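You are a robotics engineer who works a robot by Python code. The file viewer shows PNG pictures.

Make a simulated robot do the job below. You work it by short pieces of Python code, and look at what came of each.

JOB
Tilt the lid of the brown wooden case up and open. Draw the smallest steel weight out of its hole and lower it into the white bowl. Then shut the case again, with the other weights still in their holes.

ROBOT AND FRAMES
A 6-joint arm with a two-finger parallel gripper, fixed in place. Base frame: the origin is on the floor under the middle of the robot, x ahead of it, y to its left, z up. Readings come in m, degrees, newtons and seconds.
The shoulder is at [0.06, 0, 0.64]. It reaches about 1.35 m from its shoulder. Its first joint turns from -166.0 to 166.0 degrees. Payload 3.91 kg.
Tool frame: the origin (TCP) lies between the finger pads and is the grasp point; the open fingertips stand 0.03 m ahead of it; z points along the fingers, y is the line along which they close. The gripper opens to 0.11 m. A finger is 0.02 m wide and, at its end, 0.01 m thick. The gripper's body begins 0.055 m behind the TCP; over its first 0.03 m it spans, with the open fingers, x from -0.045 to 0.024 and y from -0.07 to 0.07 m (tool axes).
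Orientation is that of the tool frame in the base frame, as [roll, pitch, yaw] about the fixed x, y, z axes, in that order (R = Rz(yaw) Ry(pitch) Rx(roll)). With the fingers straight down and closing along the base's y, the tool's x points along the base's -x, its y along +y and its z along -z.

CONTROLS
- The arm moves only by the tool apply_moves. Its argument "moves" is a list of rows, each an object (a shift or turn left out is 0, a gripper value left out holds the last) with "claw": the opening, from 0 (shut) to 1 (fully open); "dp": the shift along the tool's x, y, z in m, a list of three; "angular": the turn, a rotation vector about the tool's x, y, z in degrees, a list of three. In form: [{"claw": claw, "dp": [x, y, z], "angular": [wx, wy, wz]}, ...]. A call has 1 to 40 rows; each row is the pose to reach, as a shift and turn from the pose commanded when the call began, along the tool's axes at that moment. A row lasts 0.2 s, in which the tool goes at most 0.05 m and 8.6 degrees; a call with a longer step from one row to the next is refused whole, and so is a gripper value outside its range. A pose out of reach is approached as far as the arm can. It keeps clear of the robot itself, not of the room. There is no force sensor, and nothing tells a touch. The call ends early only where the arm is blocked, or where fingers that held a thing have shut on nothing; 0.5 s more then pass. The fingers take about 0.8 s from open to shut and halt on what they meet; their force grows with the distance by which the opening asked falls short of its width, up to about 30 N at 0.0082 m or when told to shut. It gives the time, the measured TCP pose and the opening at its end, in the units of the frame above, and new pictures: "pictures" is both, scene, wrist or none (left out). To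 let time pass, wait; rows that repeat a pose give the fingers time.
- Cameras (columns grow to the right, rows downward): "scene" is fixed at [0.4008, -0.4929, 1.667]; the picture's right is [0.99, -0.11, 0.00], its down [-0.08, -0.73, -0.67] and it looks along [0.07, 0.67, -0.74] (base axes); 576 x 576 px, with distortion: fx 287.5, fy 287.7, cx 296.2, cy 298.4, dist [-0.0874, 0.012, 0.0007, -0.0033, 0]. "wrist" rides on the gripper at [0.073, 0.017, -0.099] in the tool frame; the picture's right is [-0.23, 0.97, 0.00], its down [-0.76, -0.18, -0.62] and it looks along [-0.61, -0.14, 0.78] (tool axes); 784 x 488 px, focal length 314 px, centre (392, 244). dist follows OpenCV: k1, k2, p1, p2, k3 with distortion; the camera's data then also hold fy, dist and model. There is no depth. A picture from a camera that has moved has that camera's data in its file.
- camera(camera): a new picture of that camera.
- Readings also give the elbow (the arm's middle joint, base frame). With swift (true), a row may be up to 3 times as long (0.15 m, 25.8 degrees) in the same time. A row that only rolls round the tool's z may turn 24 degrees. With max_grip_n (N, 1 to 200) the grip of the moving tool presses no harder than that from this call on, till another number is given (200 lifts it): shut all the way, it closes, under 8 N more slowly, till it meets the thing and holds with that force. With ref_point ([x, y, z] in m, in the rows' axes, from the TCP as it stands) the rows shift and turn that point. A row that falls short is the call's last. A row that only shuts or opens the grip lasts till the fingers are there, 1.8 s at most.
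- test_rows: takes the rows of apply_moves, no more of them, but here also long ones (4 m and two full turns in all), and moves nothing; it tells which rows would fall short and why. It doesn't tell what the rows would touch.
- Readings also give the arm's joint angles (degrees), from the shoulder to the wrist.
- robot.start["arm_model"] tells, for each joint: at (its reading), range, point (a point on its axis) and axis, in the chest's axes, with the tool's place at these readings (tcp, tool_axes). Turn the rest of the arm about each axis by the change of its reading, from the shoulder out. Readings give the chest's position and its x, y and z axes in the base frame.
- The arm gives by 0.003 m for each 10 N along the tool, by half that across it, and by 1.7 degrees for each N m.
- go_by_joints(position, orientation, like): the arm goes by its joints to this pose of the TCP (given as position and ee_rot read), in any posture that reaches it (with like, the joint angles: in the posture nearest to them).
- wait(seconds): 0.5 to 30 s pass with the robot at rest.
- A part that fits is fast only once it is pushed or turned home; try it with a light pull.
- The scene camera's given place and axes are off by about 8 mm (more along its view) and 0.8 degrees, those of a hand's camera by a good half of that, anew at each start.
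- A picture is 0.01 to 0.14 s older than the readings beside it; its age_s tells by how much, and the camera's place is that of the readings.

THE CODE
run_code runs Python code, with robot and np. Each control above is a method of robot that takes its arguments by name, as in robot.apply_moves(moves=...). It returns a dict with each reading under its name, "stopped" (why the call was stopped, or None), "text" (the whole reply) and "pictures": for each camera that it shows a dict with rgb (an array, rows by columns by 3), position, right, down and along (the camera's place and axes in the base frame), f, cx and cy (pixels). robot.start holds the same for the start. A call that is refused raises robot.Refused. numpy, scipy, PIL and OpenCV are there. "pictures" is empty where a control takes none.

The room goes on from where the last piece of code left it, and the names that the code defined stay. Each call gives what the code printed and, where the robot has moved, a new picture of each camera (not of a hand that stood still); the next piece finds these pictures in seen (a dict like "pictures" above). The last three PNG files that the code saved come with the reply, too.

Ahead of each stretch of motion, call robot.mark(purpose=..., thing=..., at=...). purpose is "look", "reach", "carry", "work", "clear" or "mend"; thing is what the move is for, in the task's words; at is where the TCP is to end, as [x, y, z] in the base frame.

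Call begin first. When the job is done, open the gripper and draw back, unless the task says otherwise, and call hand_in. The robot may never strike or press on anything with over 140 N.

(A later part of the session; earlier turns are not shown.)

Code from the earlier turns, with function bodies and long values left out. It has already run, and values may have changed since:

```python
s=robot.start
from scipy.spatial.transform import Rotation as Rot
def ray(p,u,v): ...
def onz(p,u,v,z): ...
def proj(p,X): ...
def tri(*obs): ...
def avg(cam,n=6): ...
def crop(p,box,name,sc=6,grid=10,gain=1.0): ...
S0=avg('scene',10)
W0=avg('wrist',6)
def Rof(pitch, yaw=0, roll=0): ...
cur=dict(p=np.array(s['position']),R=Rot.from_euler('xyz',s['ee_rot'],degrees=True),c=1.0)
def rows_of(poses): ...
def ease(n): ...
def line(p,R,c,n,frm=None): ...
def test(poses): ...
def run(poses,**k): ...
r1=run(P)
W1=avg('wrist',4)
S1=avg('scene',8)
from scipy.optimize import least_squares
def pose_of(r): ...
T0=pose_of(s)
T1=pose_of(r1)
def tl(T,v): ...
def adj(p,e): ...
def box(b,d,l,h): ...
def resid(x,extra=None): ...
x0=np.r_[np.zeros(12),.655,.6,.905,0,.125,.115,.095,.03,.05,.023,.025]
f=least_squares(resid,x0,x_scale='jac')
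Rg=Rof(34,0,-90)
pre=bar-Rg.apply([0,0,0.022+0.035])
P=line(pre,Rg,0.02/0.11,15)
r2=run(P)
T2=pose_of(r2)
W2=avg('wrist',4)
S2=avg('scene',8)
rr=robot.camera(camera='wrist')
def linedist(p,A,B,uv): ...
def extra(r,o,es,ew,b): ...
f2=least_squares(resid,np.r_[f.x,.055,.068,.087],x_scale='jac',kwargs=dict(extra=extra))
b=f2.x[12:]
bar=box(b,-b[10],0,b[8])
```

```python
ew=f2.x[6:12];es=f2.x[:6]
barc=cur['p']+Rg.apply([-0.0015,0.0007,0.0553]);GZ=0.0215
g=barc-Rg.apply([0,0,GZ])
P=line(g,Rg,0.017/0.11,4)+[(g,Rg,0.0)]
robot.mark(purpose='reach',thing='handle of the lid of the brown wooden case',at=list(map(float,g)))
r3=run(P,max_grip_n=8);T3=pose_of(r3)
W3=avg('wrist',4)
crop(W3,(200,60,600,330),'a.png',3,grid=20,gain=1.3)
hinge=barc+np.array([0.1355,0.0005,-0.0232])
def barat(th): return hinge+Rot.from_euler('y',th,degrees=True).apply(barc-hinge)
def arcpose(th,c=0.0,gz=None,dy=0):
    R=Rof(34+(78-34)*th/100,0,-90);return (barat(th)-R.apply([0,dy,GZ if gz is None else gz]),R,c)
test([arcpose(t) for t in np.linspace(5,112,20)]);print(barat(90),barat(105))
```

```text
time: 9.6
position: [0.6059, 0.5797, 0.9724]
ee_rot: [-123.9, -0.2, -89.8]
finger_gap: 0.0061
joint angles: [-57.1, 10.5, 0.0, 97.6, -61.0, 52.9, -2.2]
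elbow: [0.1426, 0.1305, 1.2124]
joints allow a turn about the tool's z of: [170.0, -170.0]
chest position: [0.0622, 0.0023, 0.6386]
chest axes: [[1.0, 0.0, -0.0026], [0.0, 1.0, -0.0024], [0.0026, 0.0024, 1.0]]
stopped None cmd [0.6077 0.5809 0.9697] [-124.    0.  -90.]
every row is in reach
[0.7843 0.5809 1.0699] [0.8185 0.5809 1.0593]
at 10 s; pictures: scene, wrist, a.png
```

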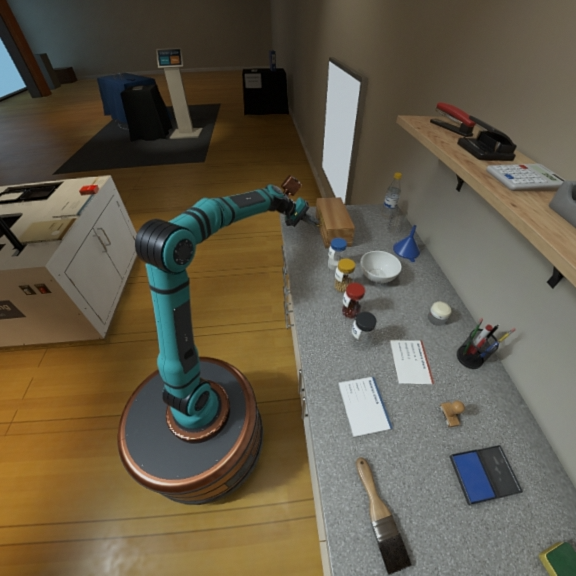

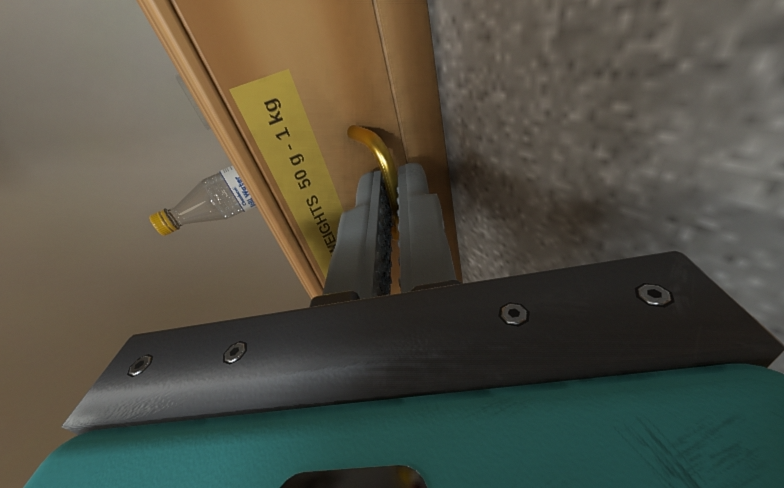

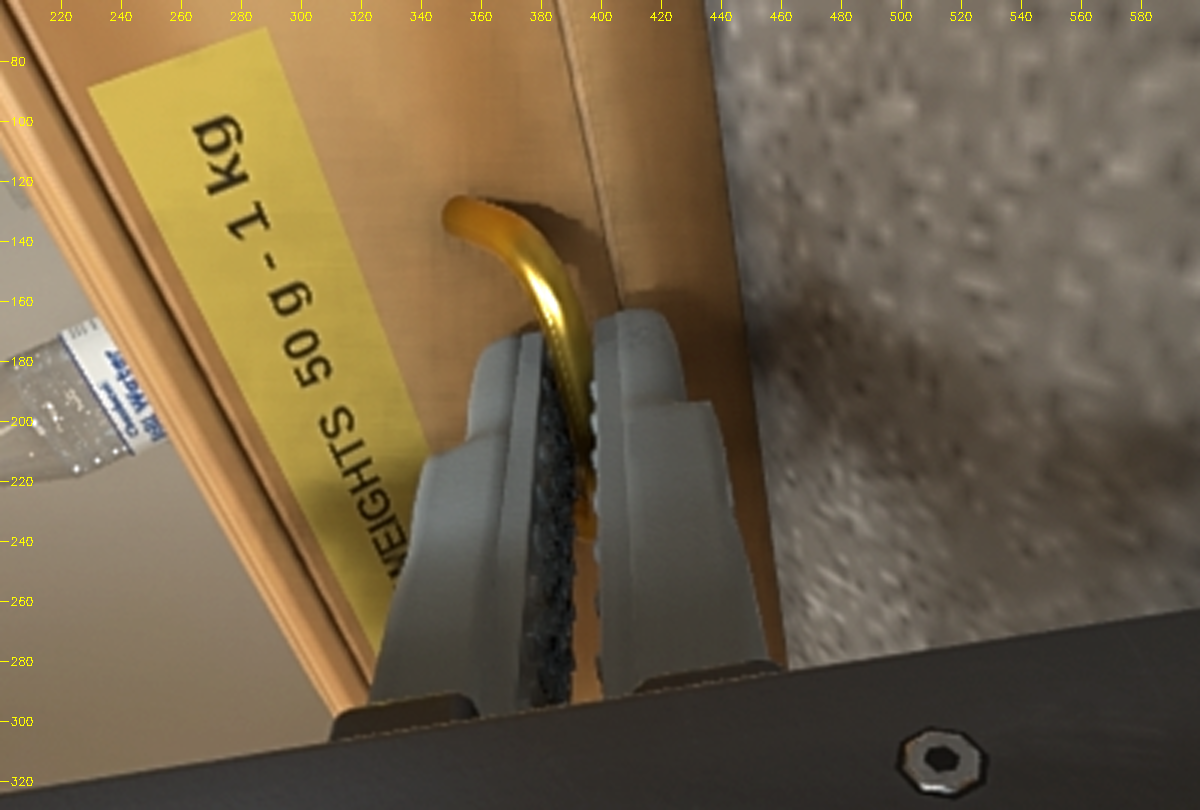

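```python
print(proj(adj(W3,ew),box(b,0,-b[9],b[8])),proj(adj(W3,ew),box(b,0,-b[11],b[13])))
P=[arcpose(t*70) for t in ease(13)]
robot.mark(purpose='work',thing='lid of the brown wooden case',at=list(map(float,arcpose(100)[0])))
r4=run(P);T4=pose_of(r4)
W4=avg('wrist',4);S4=avg('scene',8)
crop(W4,(200,30,600,300),'a.png',3,grid=20,gain=1.3)
crop(S4,(280,150,390,260),'b.png',9,gain=1.4)
```

```text
[[355.6487 136.0294]] [[232.4038  94.5085]]
time: 12.9
position: [0.7266, 0.58, 1.0927]
ee_rot: [-154.7, 0.4, -89.7]
finger_gap: 0.0061
joint angles: [-45.0, 23.2, 0.0, 59.4, -17.6, 79.0, -44.5]
elbow: [0.2539, 0.1941, 1.1692]
joints allow a turn about the tool's z of: [210.0, -120.0]
chest position: [0.0636, 0.0015, 0.6399]
chest axes: [[1.0, 0.0, -0.0032], [-0.0001, 1.0, -0.0027], [0.0032, 0.0027, 1.0]]
stopped None cmd [0.7274 0.5809 1.0892] [-154.8    0.   -90. ]
at 13 s; pictures: scene, wrist, a.png, b.png
```

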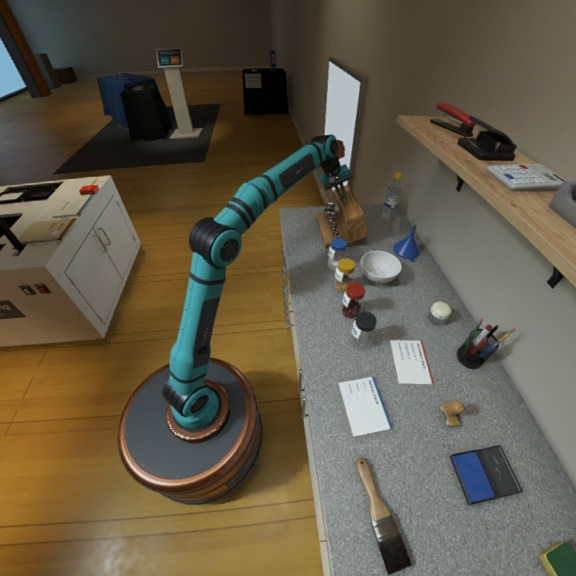

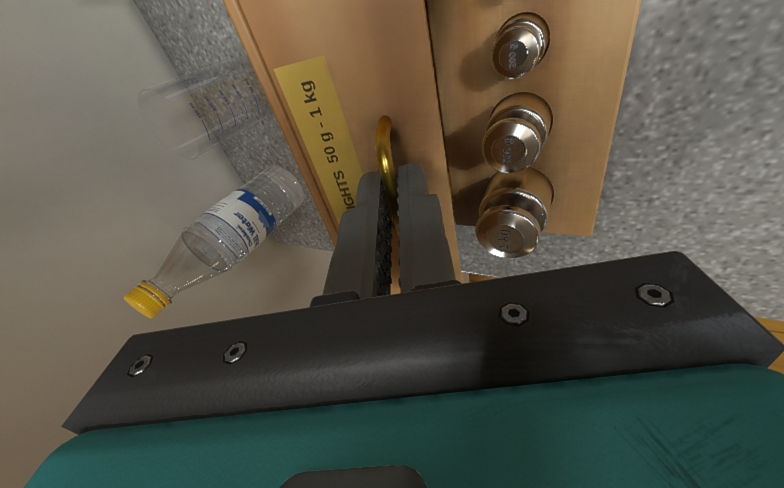

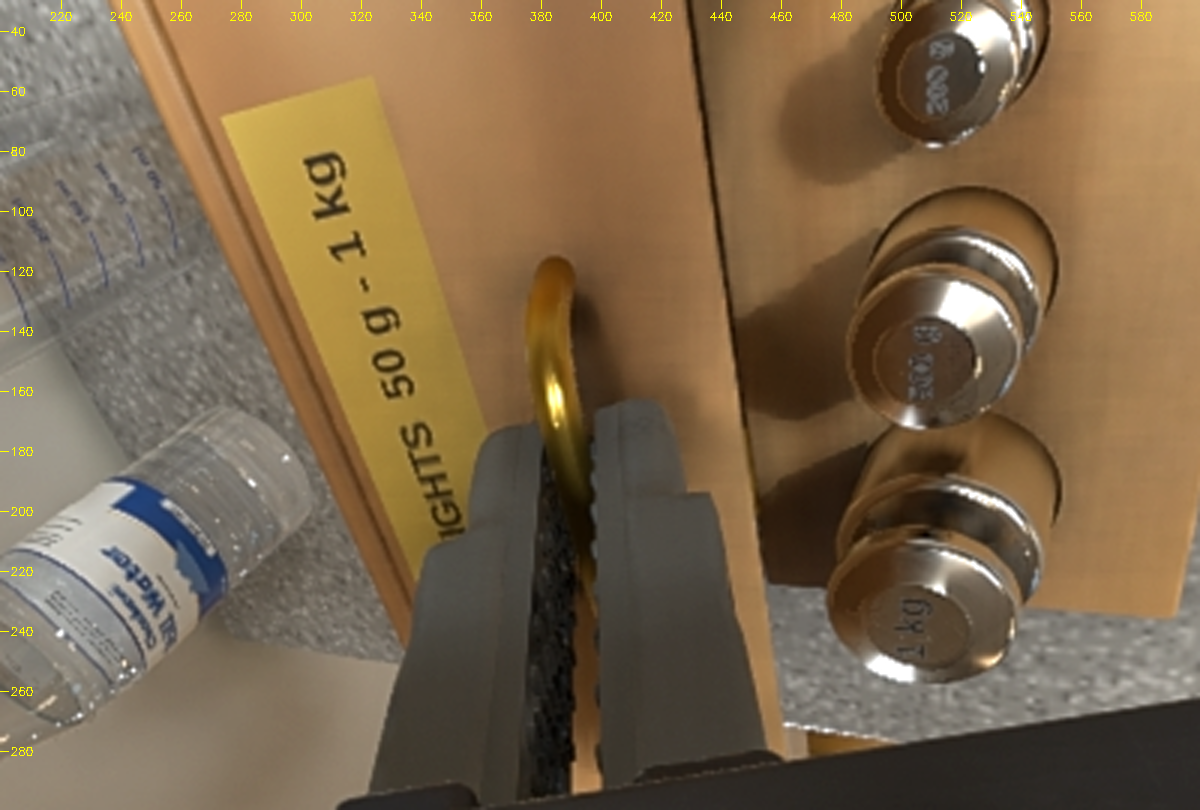

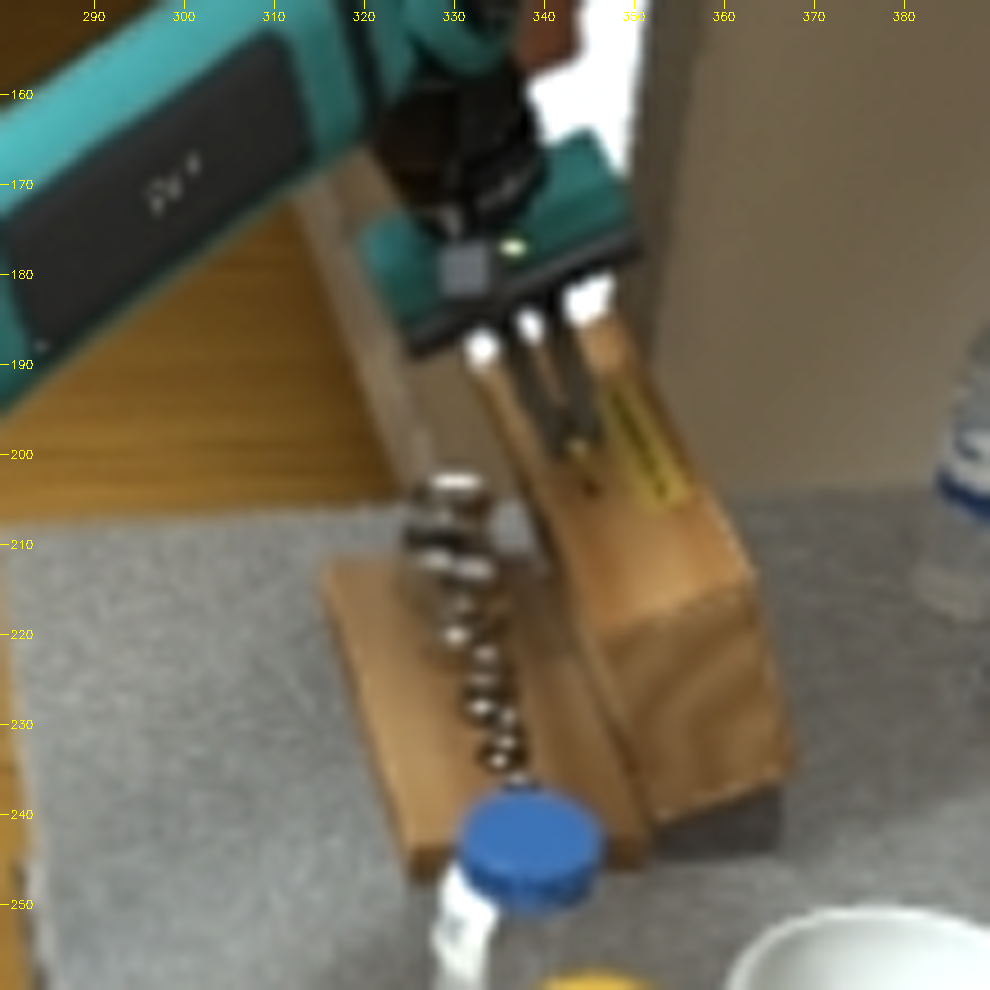

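```python
def toolcam(W=None):
    A=np.array([[-0.2275,0.9738,0.0005],[0,0,0],[-0.6061,-0.1422,0.7826]]);A[2]/=np.linalg.norm(A[2]);A[0]-=A[2]*(A[0]@A[2]);A[0]/=np.linalg.norm(A[0]);A[1]=np.cross(A[2],A[0])
    return adj(dict(position=np.array([0.0734,0.0173,-0.0978]),right=A[0],down=A[1],along=A[2],f=313.5,cx=392.,cy=244.),ew)
TC=toolcam()
def lidfit(foot,c1,c0,edge,a0):
    # lid frame about the bar: d into lid, l along, h up
    pts=np.array([[b[10],-b[9],0],[b[10],-b[11],b[13]-b[8]],[b[10],-b[11],b[12]-b[8]]])
    def rs(x):
        M=Rof(x[3],x[4],-90).inv()
        r=list((proj(TC,M.apply(pts)+x[:3])-np.array([foot,c1,c0])).ravel())
        for uv in edge: r.append(linedist(TC,M.apply([b[10],-.02,b[7]-b[8]])+x[:3],M.apply([b[10],.02,b[7]-b[8]])+x[:3],uv))
        r.append(x[4]/0.5)
        return r
    q=least_squares(rs,[0,0,.02,a0,0],x_scale='jac');return q.x,q.cost
print(lidfit((353.5,132),(229,89),(288.5,68.5),[(385.5,60),(404.5,150)],34))
print(lidfit((384.5,121.5),(273,68.3),(324,55),[(429.5,40),(447,160)],-5))
Wa=adj(W4,ew);Sa=adj(S4,es)
print('base corner',onz(Wa,591.5,235,b[2]+b[7]),box(b,0,b[4],b[7]))
print('bottle',onz(Wa,285,190,b[2]),'beaker',onz(adj(W1,ew),419,232,b[2]),onz(Sa,393,230,b[2]), tri((adj(W1,ew),421,275),(Wa,165,122)))
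print('glass?',tri((adj(W1,ew),374.5,252),(Sa,383,215)))
```

```text
(array([ 0.0006,  0.0008,  0.0214, 35.2829,  0.0529]), np.float64(0.2174060253844415))
(array([ 0.0006,  0.0009,  0.0206, -3.1455,  0.0021]), np.float64(1.3749097778713686))
base corner [0.6467 0.702  0.9362] [0.6445 0.7034 0.9362]
bottle [1.0073 0.687  0.9113] beaker [1.0157 0.5687 0.9113] [0.9868 0.5596 0.9113] (array([0.9962, 0.5582, 1.0073]), [0.0028, 0.0028])
glass? (array([0.8881, 0.5053, 1.0043]), [0.0219, 0.0219])
at 13 s; pictures: none, as the robot has not moved
```

```python
def cage(th,gap,gz=None):
    # bar lies on the rear (-y) pad
    return arcpose(th,gap/0.11,gz,dy=-(gap-0.006)/2)
P=[arcpose(74),arcpose(79),cage(84,0.013),cage(88.5,0.016),cage(92.5,0.0195),cage(96,0.023),cage(99,0.027),cage(101,0.027)]
r5=run(P);T5=pose_of(r5)
W5=avg('wrist',4);S5=avg('scene',8)
crop(W5,(200,30,600,300),'a.png',3,grid=20,gain=1.3)
crop(S5,(290,150,400,260),'b.png',9,gain=1.4)
```

```text
time: 15.0
position: [0.7934, 0.5808, 1.0845]
ee_rot: [-168.3, 0.1, -89.9]
finger_gap: 0.0274
joint angles: [-40.0, 35.6, 0.0, 38.3, -7.5, 96.7, -51.6]
elbow: [0.3546, 0.2462, 1.0956]
joints allow a turn about the tool's z of: [220.0, -120.0]
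chest position: [0.0625, 0.0016, 0.6393]
chest axes: [[1.0, 0.0, -0.0045], [0.0, 1.0, -0.0028], [0.0045, 0.0028, 1.0]]
stopped None cmd [0.7951 0.5809 1.082 ] [-168.44    0.    -90.  ]
at 15 s; pictures: scene, wrist, a.png, b.png
```

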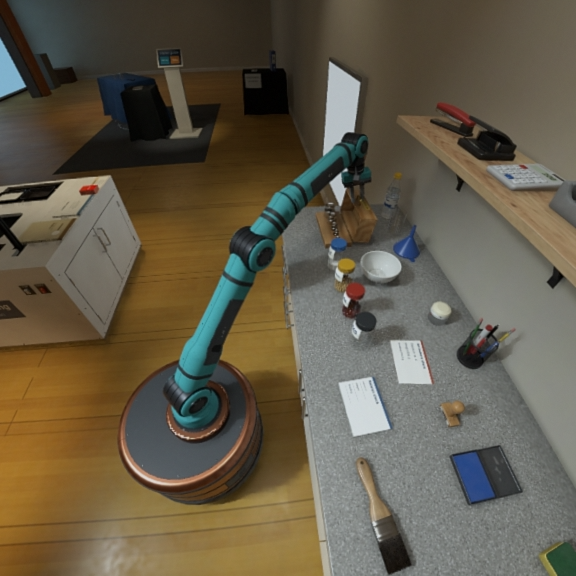

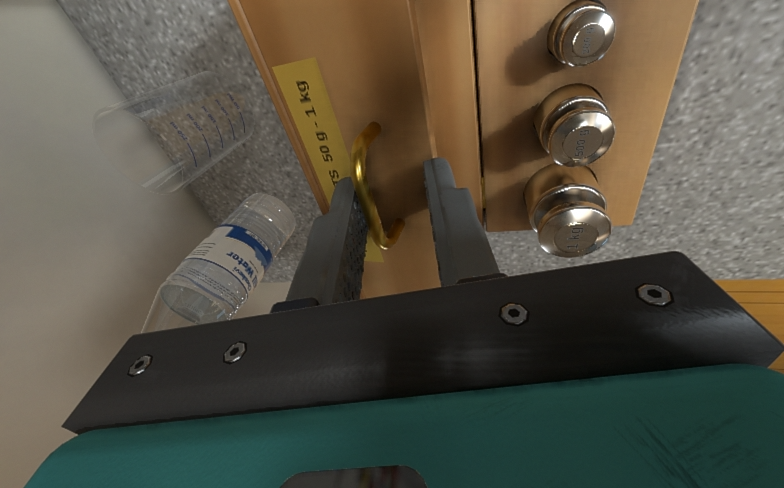

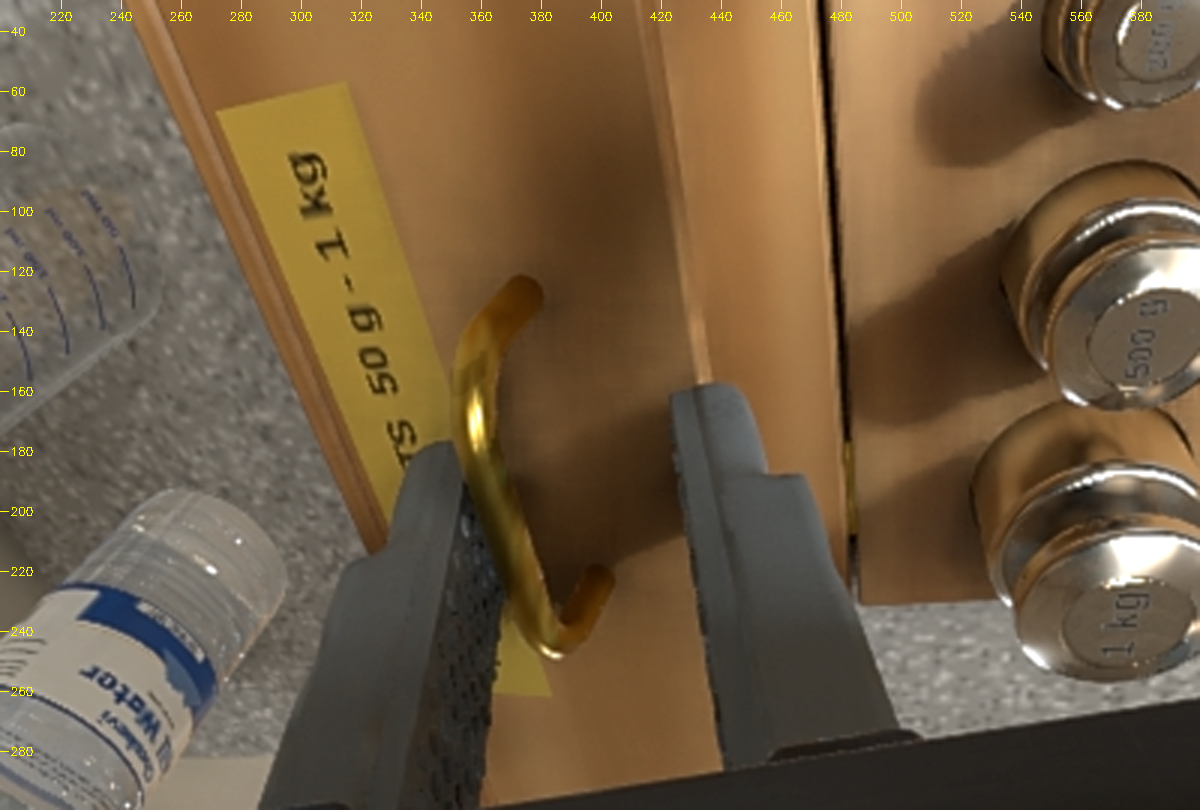

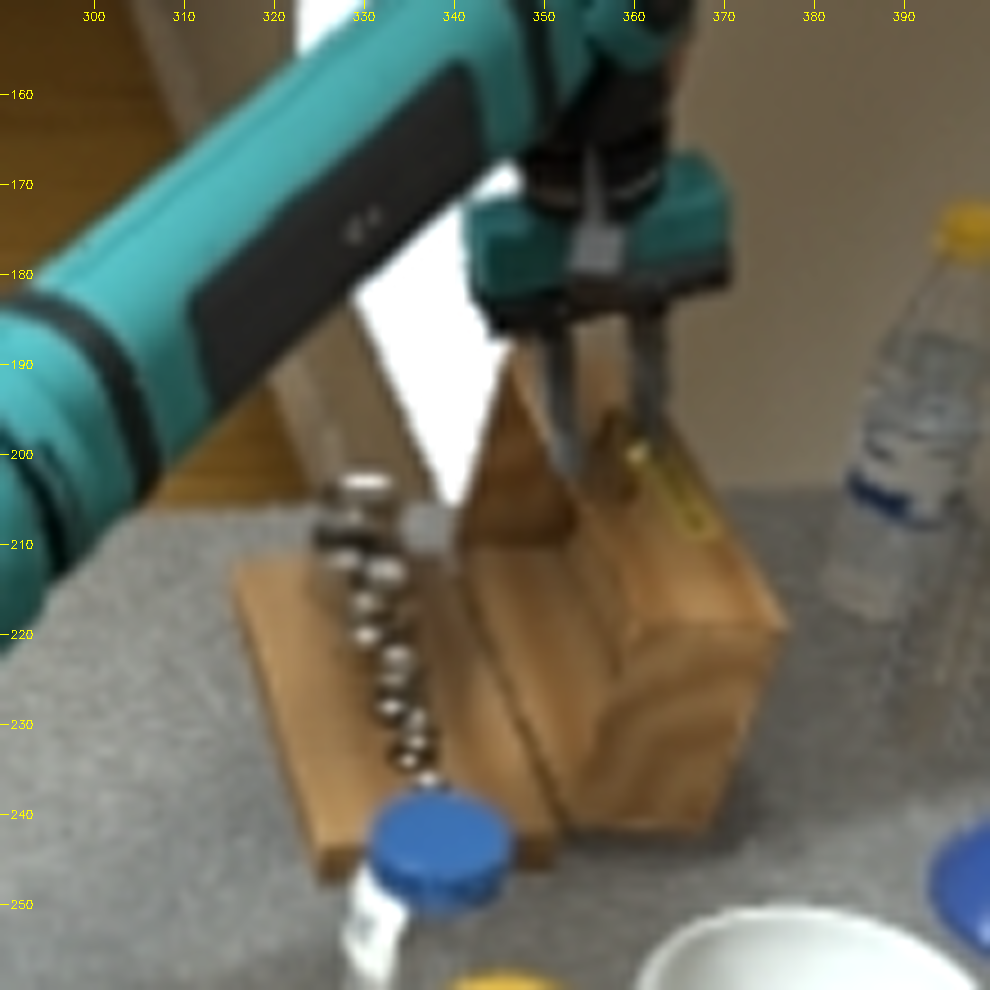

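```python
q=lidfit((374,127.3),(271.5,67),(315,56.7),[(412.5,40),(427.5,140)],-22);print(q)
def lidangle(x):
    B=cur['p']+cur['R'].apply(x[:3]-np.array([0,0.0008,0]));v=B-hinge;v0=barc-hinge
    return np.degrees(np.arctan2(v[2],-v[0])-np.arctan2(v0[2],-v0[0])),np.linalg.norm(v),np.linalg.norm(v0)
print(lidangle(q[0]))
```

```text
(array([  0.0005,  -0.0105,   0.0191, -19.4943,  -0.0722]), np.float64(1.1280431681248595))
(np.float64(100.75637870528259), np.float64(0.139969283641368), np.float64(0.13747268819660138))
at 15 s; pictures: none, as the robot has not moved
```

```python
P=[cage(104,0.027,0.0232),cage(107.5,0.027,0.0242),cage(109.7,0.027,0.0245)]
robot.mark(purpose='work',thing='lid of the brown wooden case',at=list(map(float,P[-1][0])))
r6=run(P);T6=pose_of(r6)
W6=avg('wrist',4);S6=avg('scene',8)
crop(W6,(200,30,600,300),'a.png',3,grid=20,gain=1.3)
crop(S6,(290,150,400,260),'b.png',9,gain=1.4)
```

```text
time: 16.1
position: [0.8089, 0.581, 1.0815]
ee_rot: [-172.9, 0.3, -89.8]
finger_gap: 0.0275
joint angles: [-38.6, 41.4, 0.0, 28.0, -4.4, 104.6, -52.9]
elbow: [0.3945, 0.2672, 1.0555]
joints allow a turn about the tool's z of: [210.0, -100.0]
chest position: [0.0627, 0.0013, 0.6405]
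chest axes: [[1.0, 0.0002, -0.0037], [-0.0002, 1.0, -0.0026], [0.0037, 0.0026, 1.0]]
stopped None cmd [0.8149 0.5809 1.0771] [-172.268    0.     -90.   ]
at 16 s; pictures: scene, wrist, a.png, b.png
```

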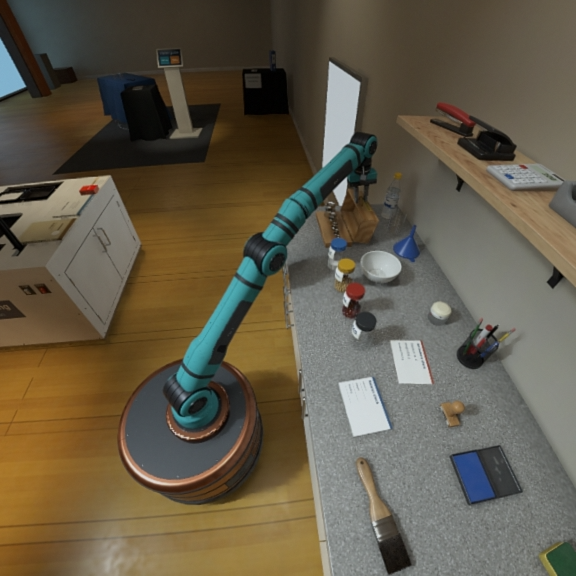

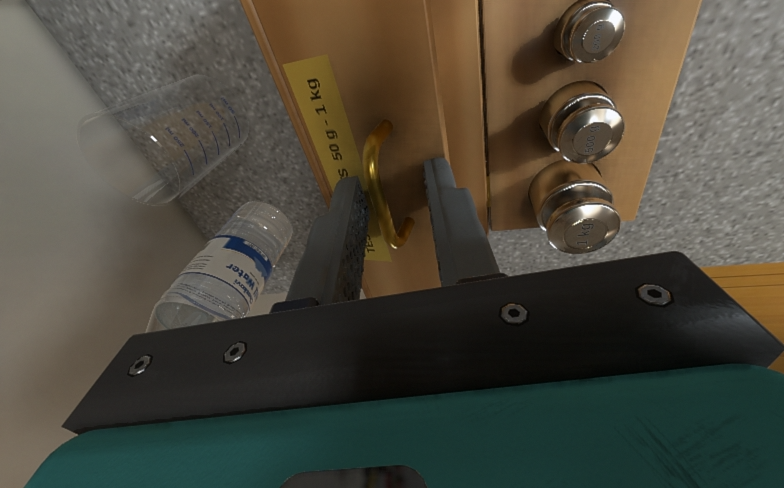

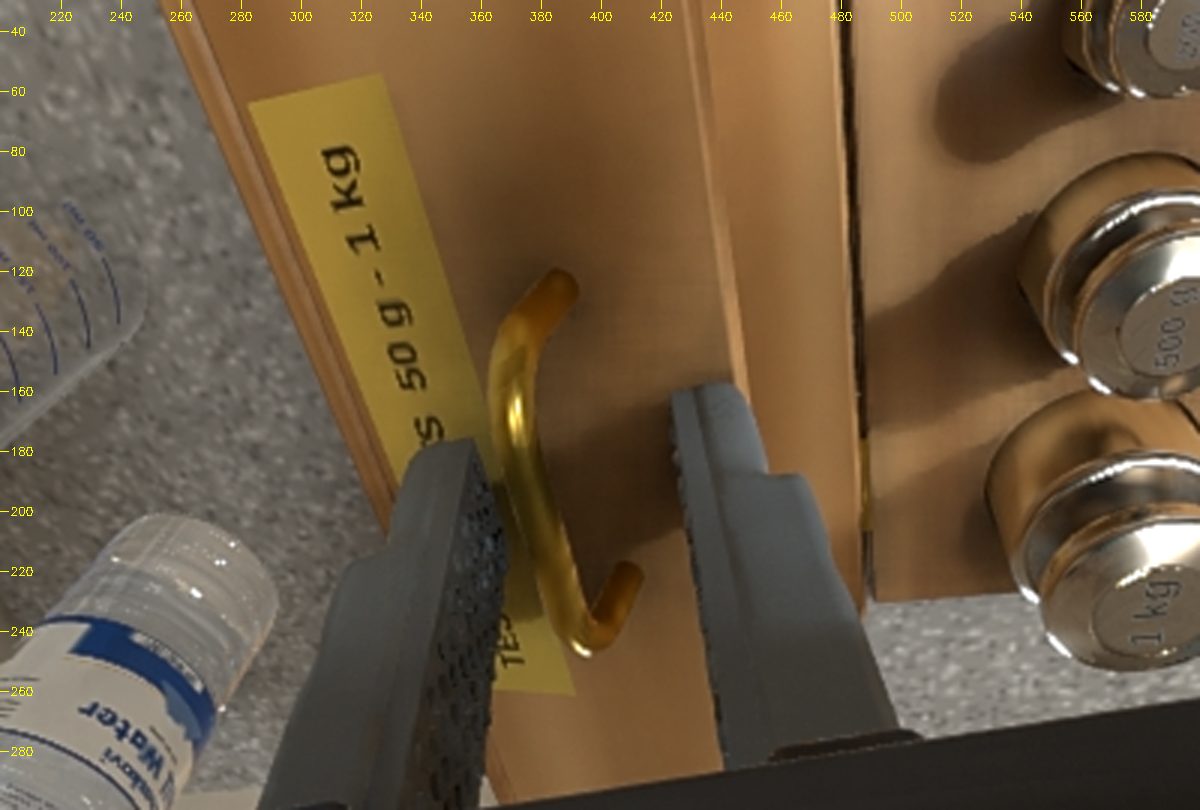

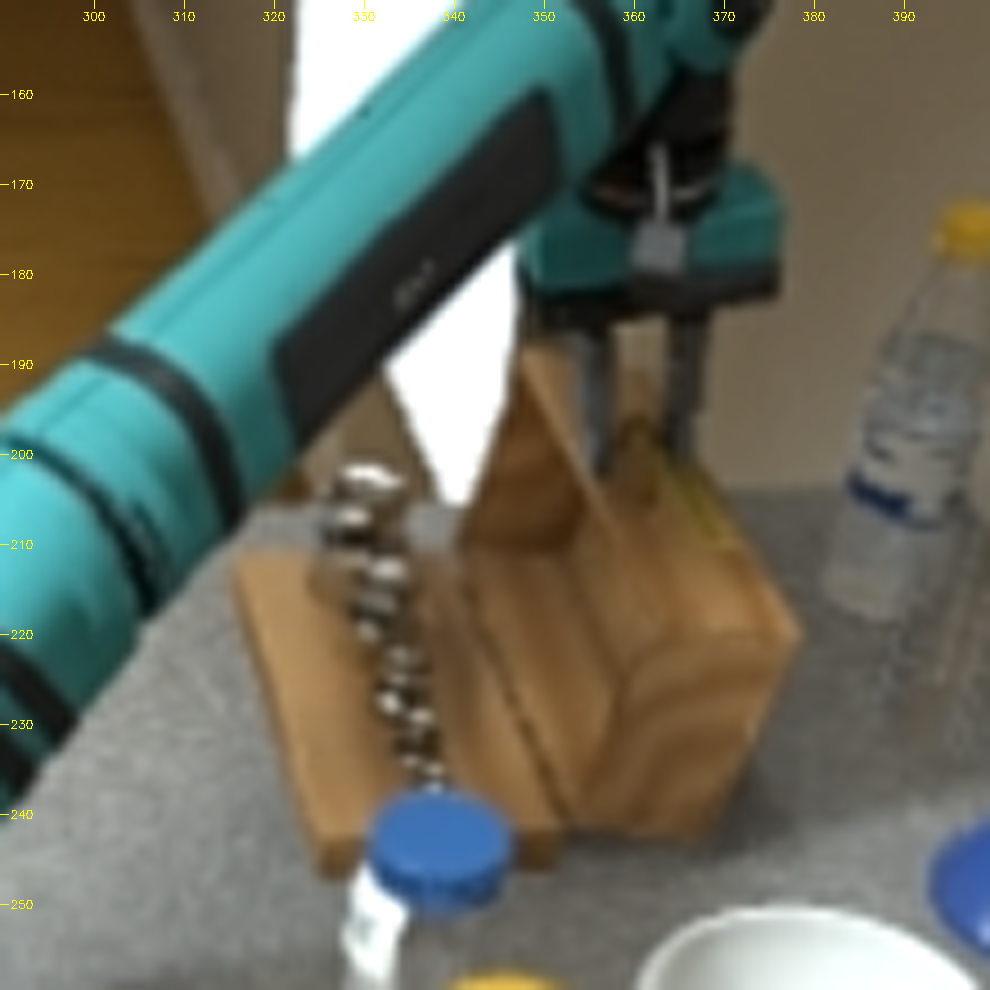

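```python
print(lidfit((386,125),(282,64),(326.7,53.7),[(428,40),(441,140)],-22))
W4a=adj(W4,ew);W5a=adj(W5,ew);W6a=adj(W6,ew);Sa=adj(S5,es)
print('corner',tri((W4a,591.5,235),(W5a,632.5,225)),proj(W6a,box(b,0,b[4],b[7])),proj(W5a,box(b,0,b[4],b[7])))
for n,a,c in (('1k',(505.5,238),(575.5,237)),('500',(508,151),(581,143)),('200',(512,56),(587,40))):
    X=tri((W4a,*a),(W5a,*c));print(n,X,proj(Sa,X[0]))
crop(S5,(310,195,360,255),'a.png',18,grid=5,gain=1.4)
crop(W5,(480,0,720,270),'b.png',4,grid=20,gain=1.2)
crop(S6,(310,195,360,255),'c.png',18,grid=5,gain=1.4)
```

```text
(array([  0.0005,  -0.0052,   0.0182, -19.1016,  -0.0024]), np.float64(0.8655261989081842))
corner (array([0.6468, 0.7018, 0.9375]), [0.0007, 0.0007]) [[635.2469 215.3958]] [[634.7788 224.5432]]
1k (array([0.7041, 0.6655, 0.9934]), [0.0002, 0.0002]) [[330.2959 204.4252]]
500 (array([0.705 , 0.6061, 0.978 ]), [0.0001, 0.0001]) [[332.8573 214.3915]]
200 (array([0.7053, 0.5556, 0.963 ]), [0.0004, 0.0004]) [[334.993  223.6118]]
at 16 s; pictures: a.png, b.png, c.png
```

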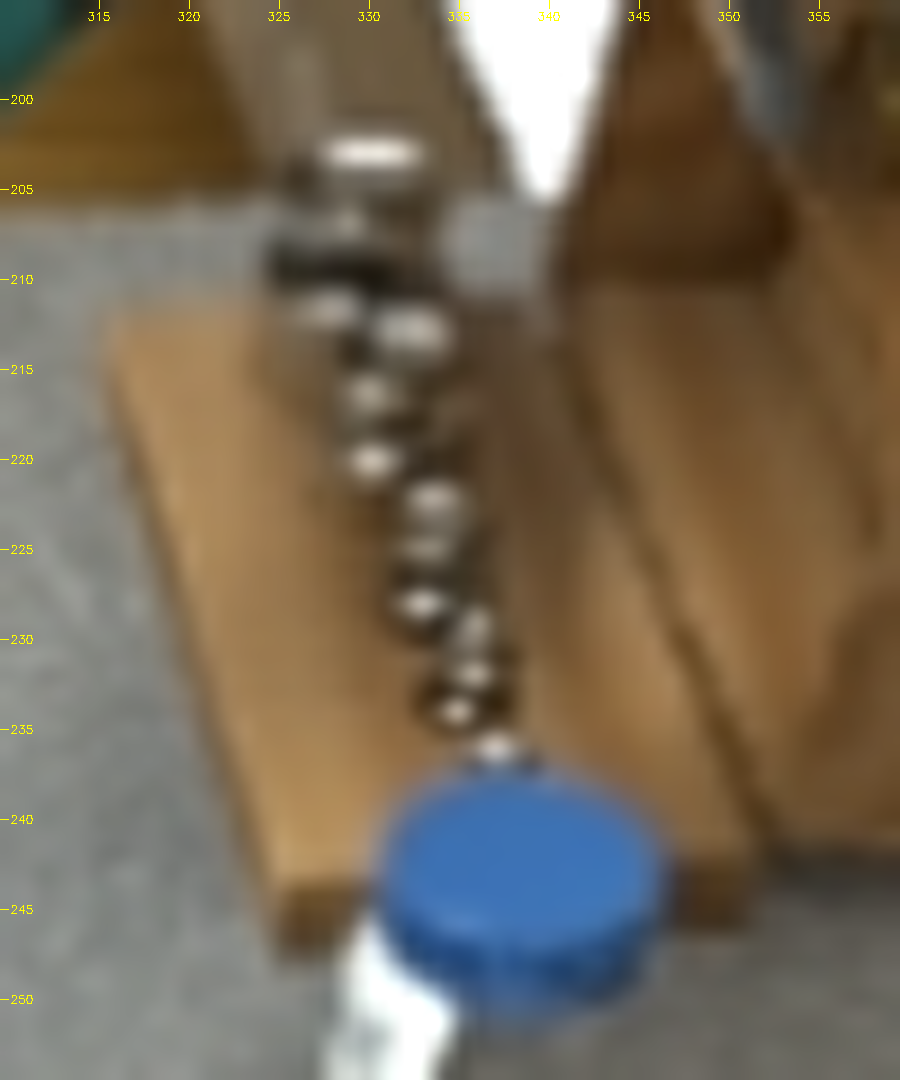

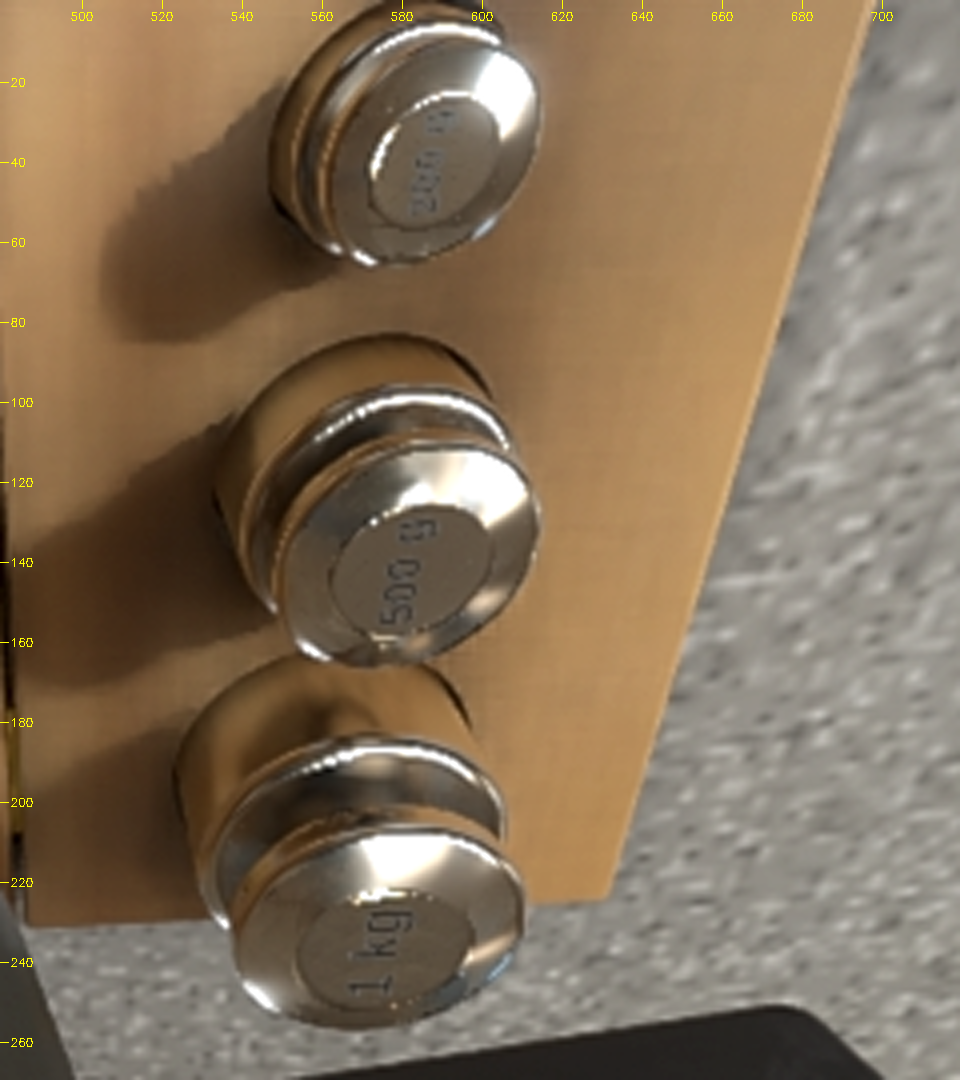

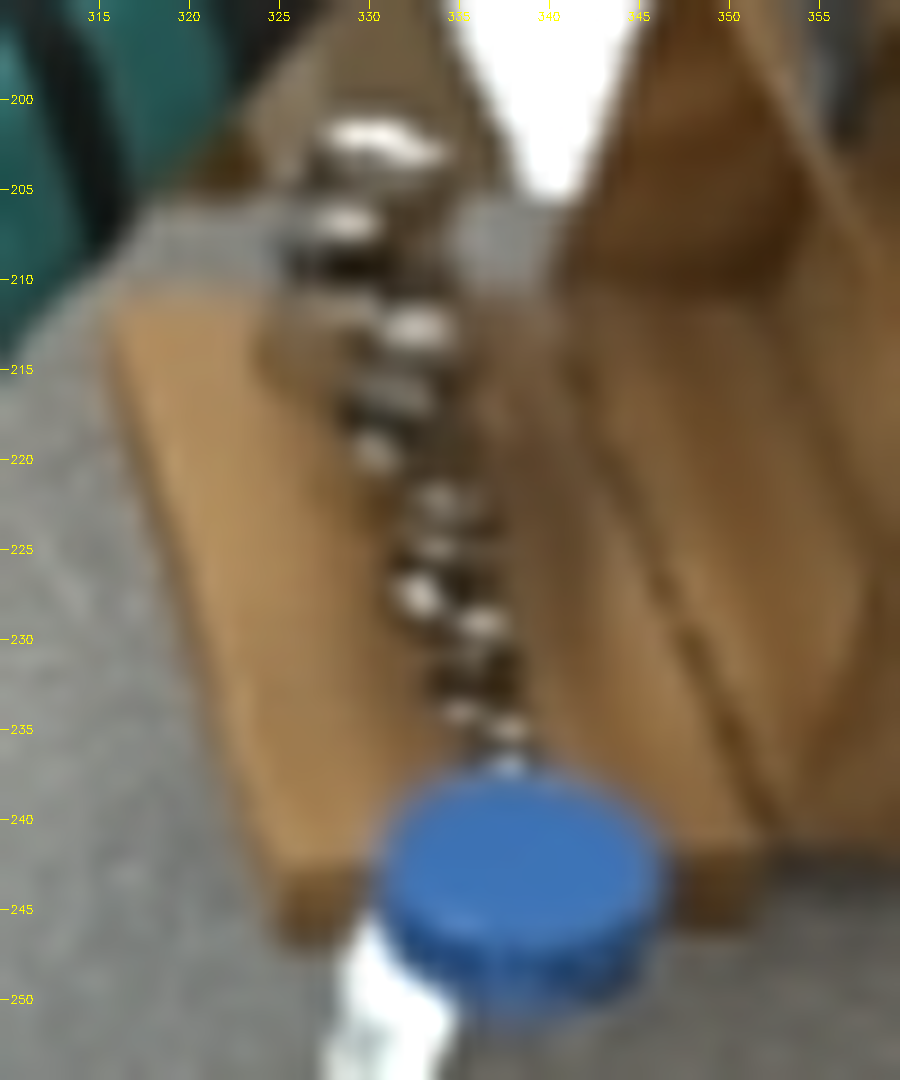

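```python
for uv in ((133,335),(682,251),(62,426)):
    print(onz(TC,*uv,-0.055))
o,r=ray(TC,62,426);print(o+r*(0.02-o[0])/r[0])
o,r=ray(TC,25,486);print(o+r*(0.024-o[0])/r[0])
print('100g,50g',proj(Sa,[[.7055,.5135,.957],[.7057,.4765,.952]]))
W1a=adj(W1,ew)
print('blue',tri((Sa,338.3,242.5),(W1a,188,253)),'yellow',tri((Sa,346,264),(W1a,97,270)),'funnel tip',tri((Sa,414.5,225.5),(W1a,349.5,297)))
crop(S0,(350,235,420,300),'a.png',14,grid=5,gain=1.1)
```

```text
[ 0.0229 -0.054  -0.055 ]
[ 0.0221  0.0554 -0.055 ]
[-0.0132 -0.1109 -0.055 ]
[ 0.02   -0.0589 -0.072 ]
[ 0.024  -0.051  -0.0825]
100g,50g [[336.9644 230.341 ]
 [338.7804 236.4274]]
blue (array([0.6651, 0.3411, 1.0248]), [0.0002, 0.0002]) yellow (array([0.6661, 0.2231, 1.0233]), [0.0005, 0.0005]) funnel tip (array([0.9925, 0.4132, 1.0321]), [0.0011, 0.0011])
at 16 s; pictures: a.png
```

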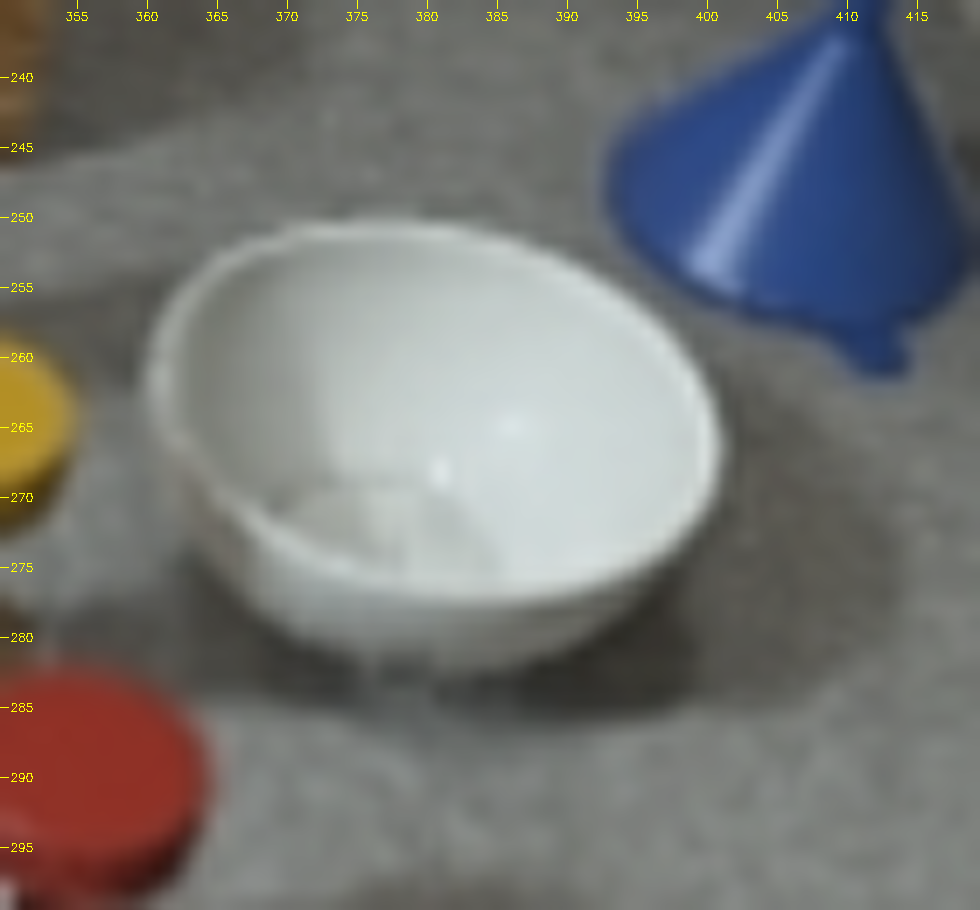

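```python
from scipy.interpolate import PchipInterpolator
def path(wps,n,prof=None):
    # smooth path through waypoints (p,R,c), starting at the first
    ps=np.array([w[0] for w in wps],float);R0=wps[0][1]
    rv=np.array([(R0.inv()*w[1]).as_rotvec() for w in wps]);cs=np.array([w[2] for w in wps])
    d=np.r_[0,np.cumsum(np.linalg.norm(np.diff(ps,axis=0),axis=1)**0.7)];d/=d[-1]
    F=PchipInterpolator(d,np.c_[ps,rv,cs])
    return [(v[:3],R0*Rot.from_rotvec(v[3:6]),float(np.clip(v[6],0,1))) for v in F(ease(n) if prof is None else prof)]
OFF=np.array([0.0017,0.0005,-0.0027])
A=[cage(108.7,0.027,0.0255),cage(107.3,0.027,0.0275),cage(106,0.027,0.032),cage(105.3,0.027,0.045)]
Rw=Rof(87,0,-90)
w0=np.array([.7057,.4765,.952])+OFF
prew=w0-Rw.apply([0,0,0.03+0.035])
B=path([A[-1],(np.array([0.795,0.572,1.12]),Rof(81,0,-90),0.028/.11),(np.array([0.72,0.497,1.10]),Rof(86,0,-90),0.032/.11),(prew+[0.0,0.001,0.03],Rw,0.034/.11),(prew,Rw,0.034/.11)],10)
for p in A+B: print(p[0])
test(A+B)
robot.mark(purpose='clear',thing='lid of the brown wooden case',at=list(map(float,A[-1][0])))
r7=run(A);W7=avg('wrist',3);T7=pose_of(r7);cur7=dict(cur)
if r7['stopped'] is None:
    robot.mark(purpose='reach',thing='smallest steel weight',at=list(map(float,prew)))
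    r8=run(B);T8=pose_of(r8)
W8=avg('wrist',4);S8=avg('scene',8)
crop(W7,(200,30,600,300),'a.png',3,grid=20,gain=1.3)
crop(W8,(290,60,490,260),'b.png',5,grid=20,gain=1.2)
crop(S8,(290,150,400,260),'c.png',9,gain=1.4)
```

```text
[0.8125 0.5809 1.0791]
[0.8089 0.5809 1.0825]
[0.8051 0.5809 1.0882]
[0.8013 0.5809 1.1016]
[0.7992 0.5775 1.1134]
[0.7935 0.5702 1.12  ]
[0.7771 0.553  1.1178]
[0.7505 0.5273 1.1123]
[0.726  0.5033 1.104 ]
[0.7139 0.4901 1.0899]
[0.7062 0.4811 1.0635]
[0.704  0.4778 1.0409]
[0.704  0.4772 1.0251]
[0.704  0.477  1.0142]
every row is in reach
time: 17.6
position: [0.8018, 0.5808, 1.1042]
ee_rot: [-170.4, 0.1, -89.7]
finger_gap: 0.0269
joint angles: [-39.4, 39.9, 0.0, 28.2, -6.1, 103.9, -52.7]
elbow: [0.3835, 0.2649, 1.0629]
joints allow a turn about the tool's z of: [210.0, -100.0]
chest position: [0.0634, 0.0028, 0.6391]
chest axes: [[1.0, 0.0, -0.0048], [0.0, 1.0, -0.0032], [0.0048, 0.0032, 1.0]]
stopped None cmd [0.8013 0.5809 1.1016] [-170.332    0.     -90.   ]
time: 20.0
position: [0.7023, 0.4753, 1.0161]
ee_rot: [-177.0, 0.1, -89.8]
finger_gap: 0.0326
joint angles: [-37.0, 19.0, 0.0, 71.7, -1.8, 86.6, -53.1]
elbow: [0.2495, 0.1433, 1.1827]
joints allow a turn about the tool's z of: [220.0, -120.0]
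chest position: [0.0635, 0.0008, 0.6397]
chest axes: [[1.0, 0.0, -0.0039], [0.0, 1.0, -0.0022], [0.0039, 0.0022, 1.0]]
stopped None cmd [0.704  0.477  1.0142] [-177.    0.  -90.]
at 20 s; pictures: scene, wrist, a.png, b.png, c.png
```

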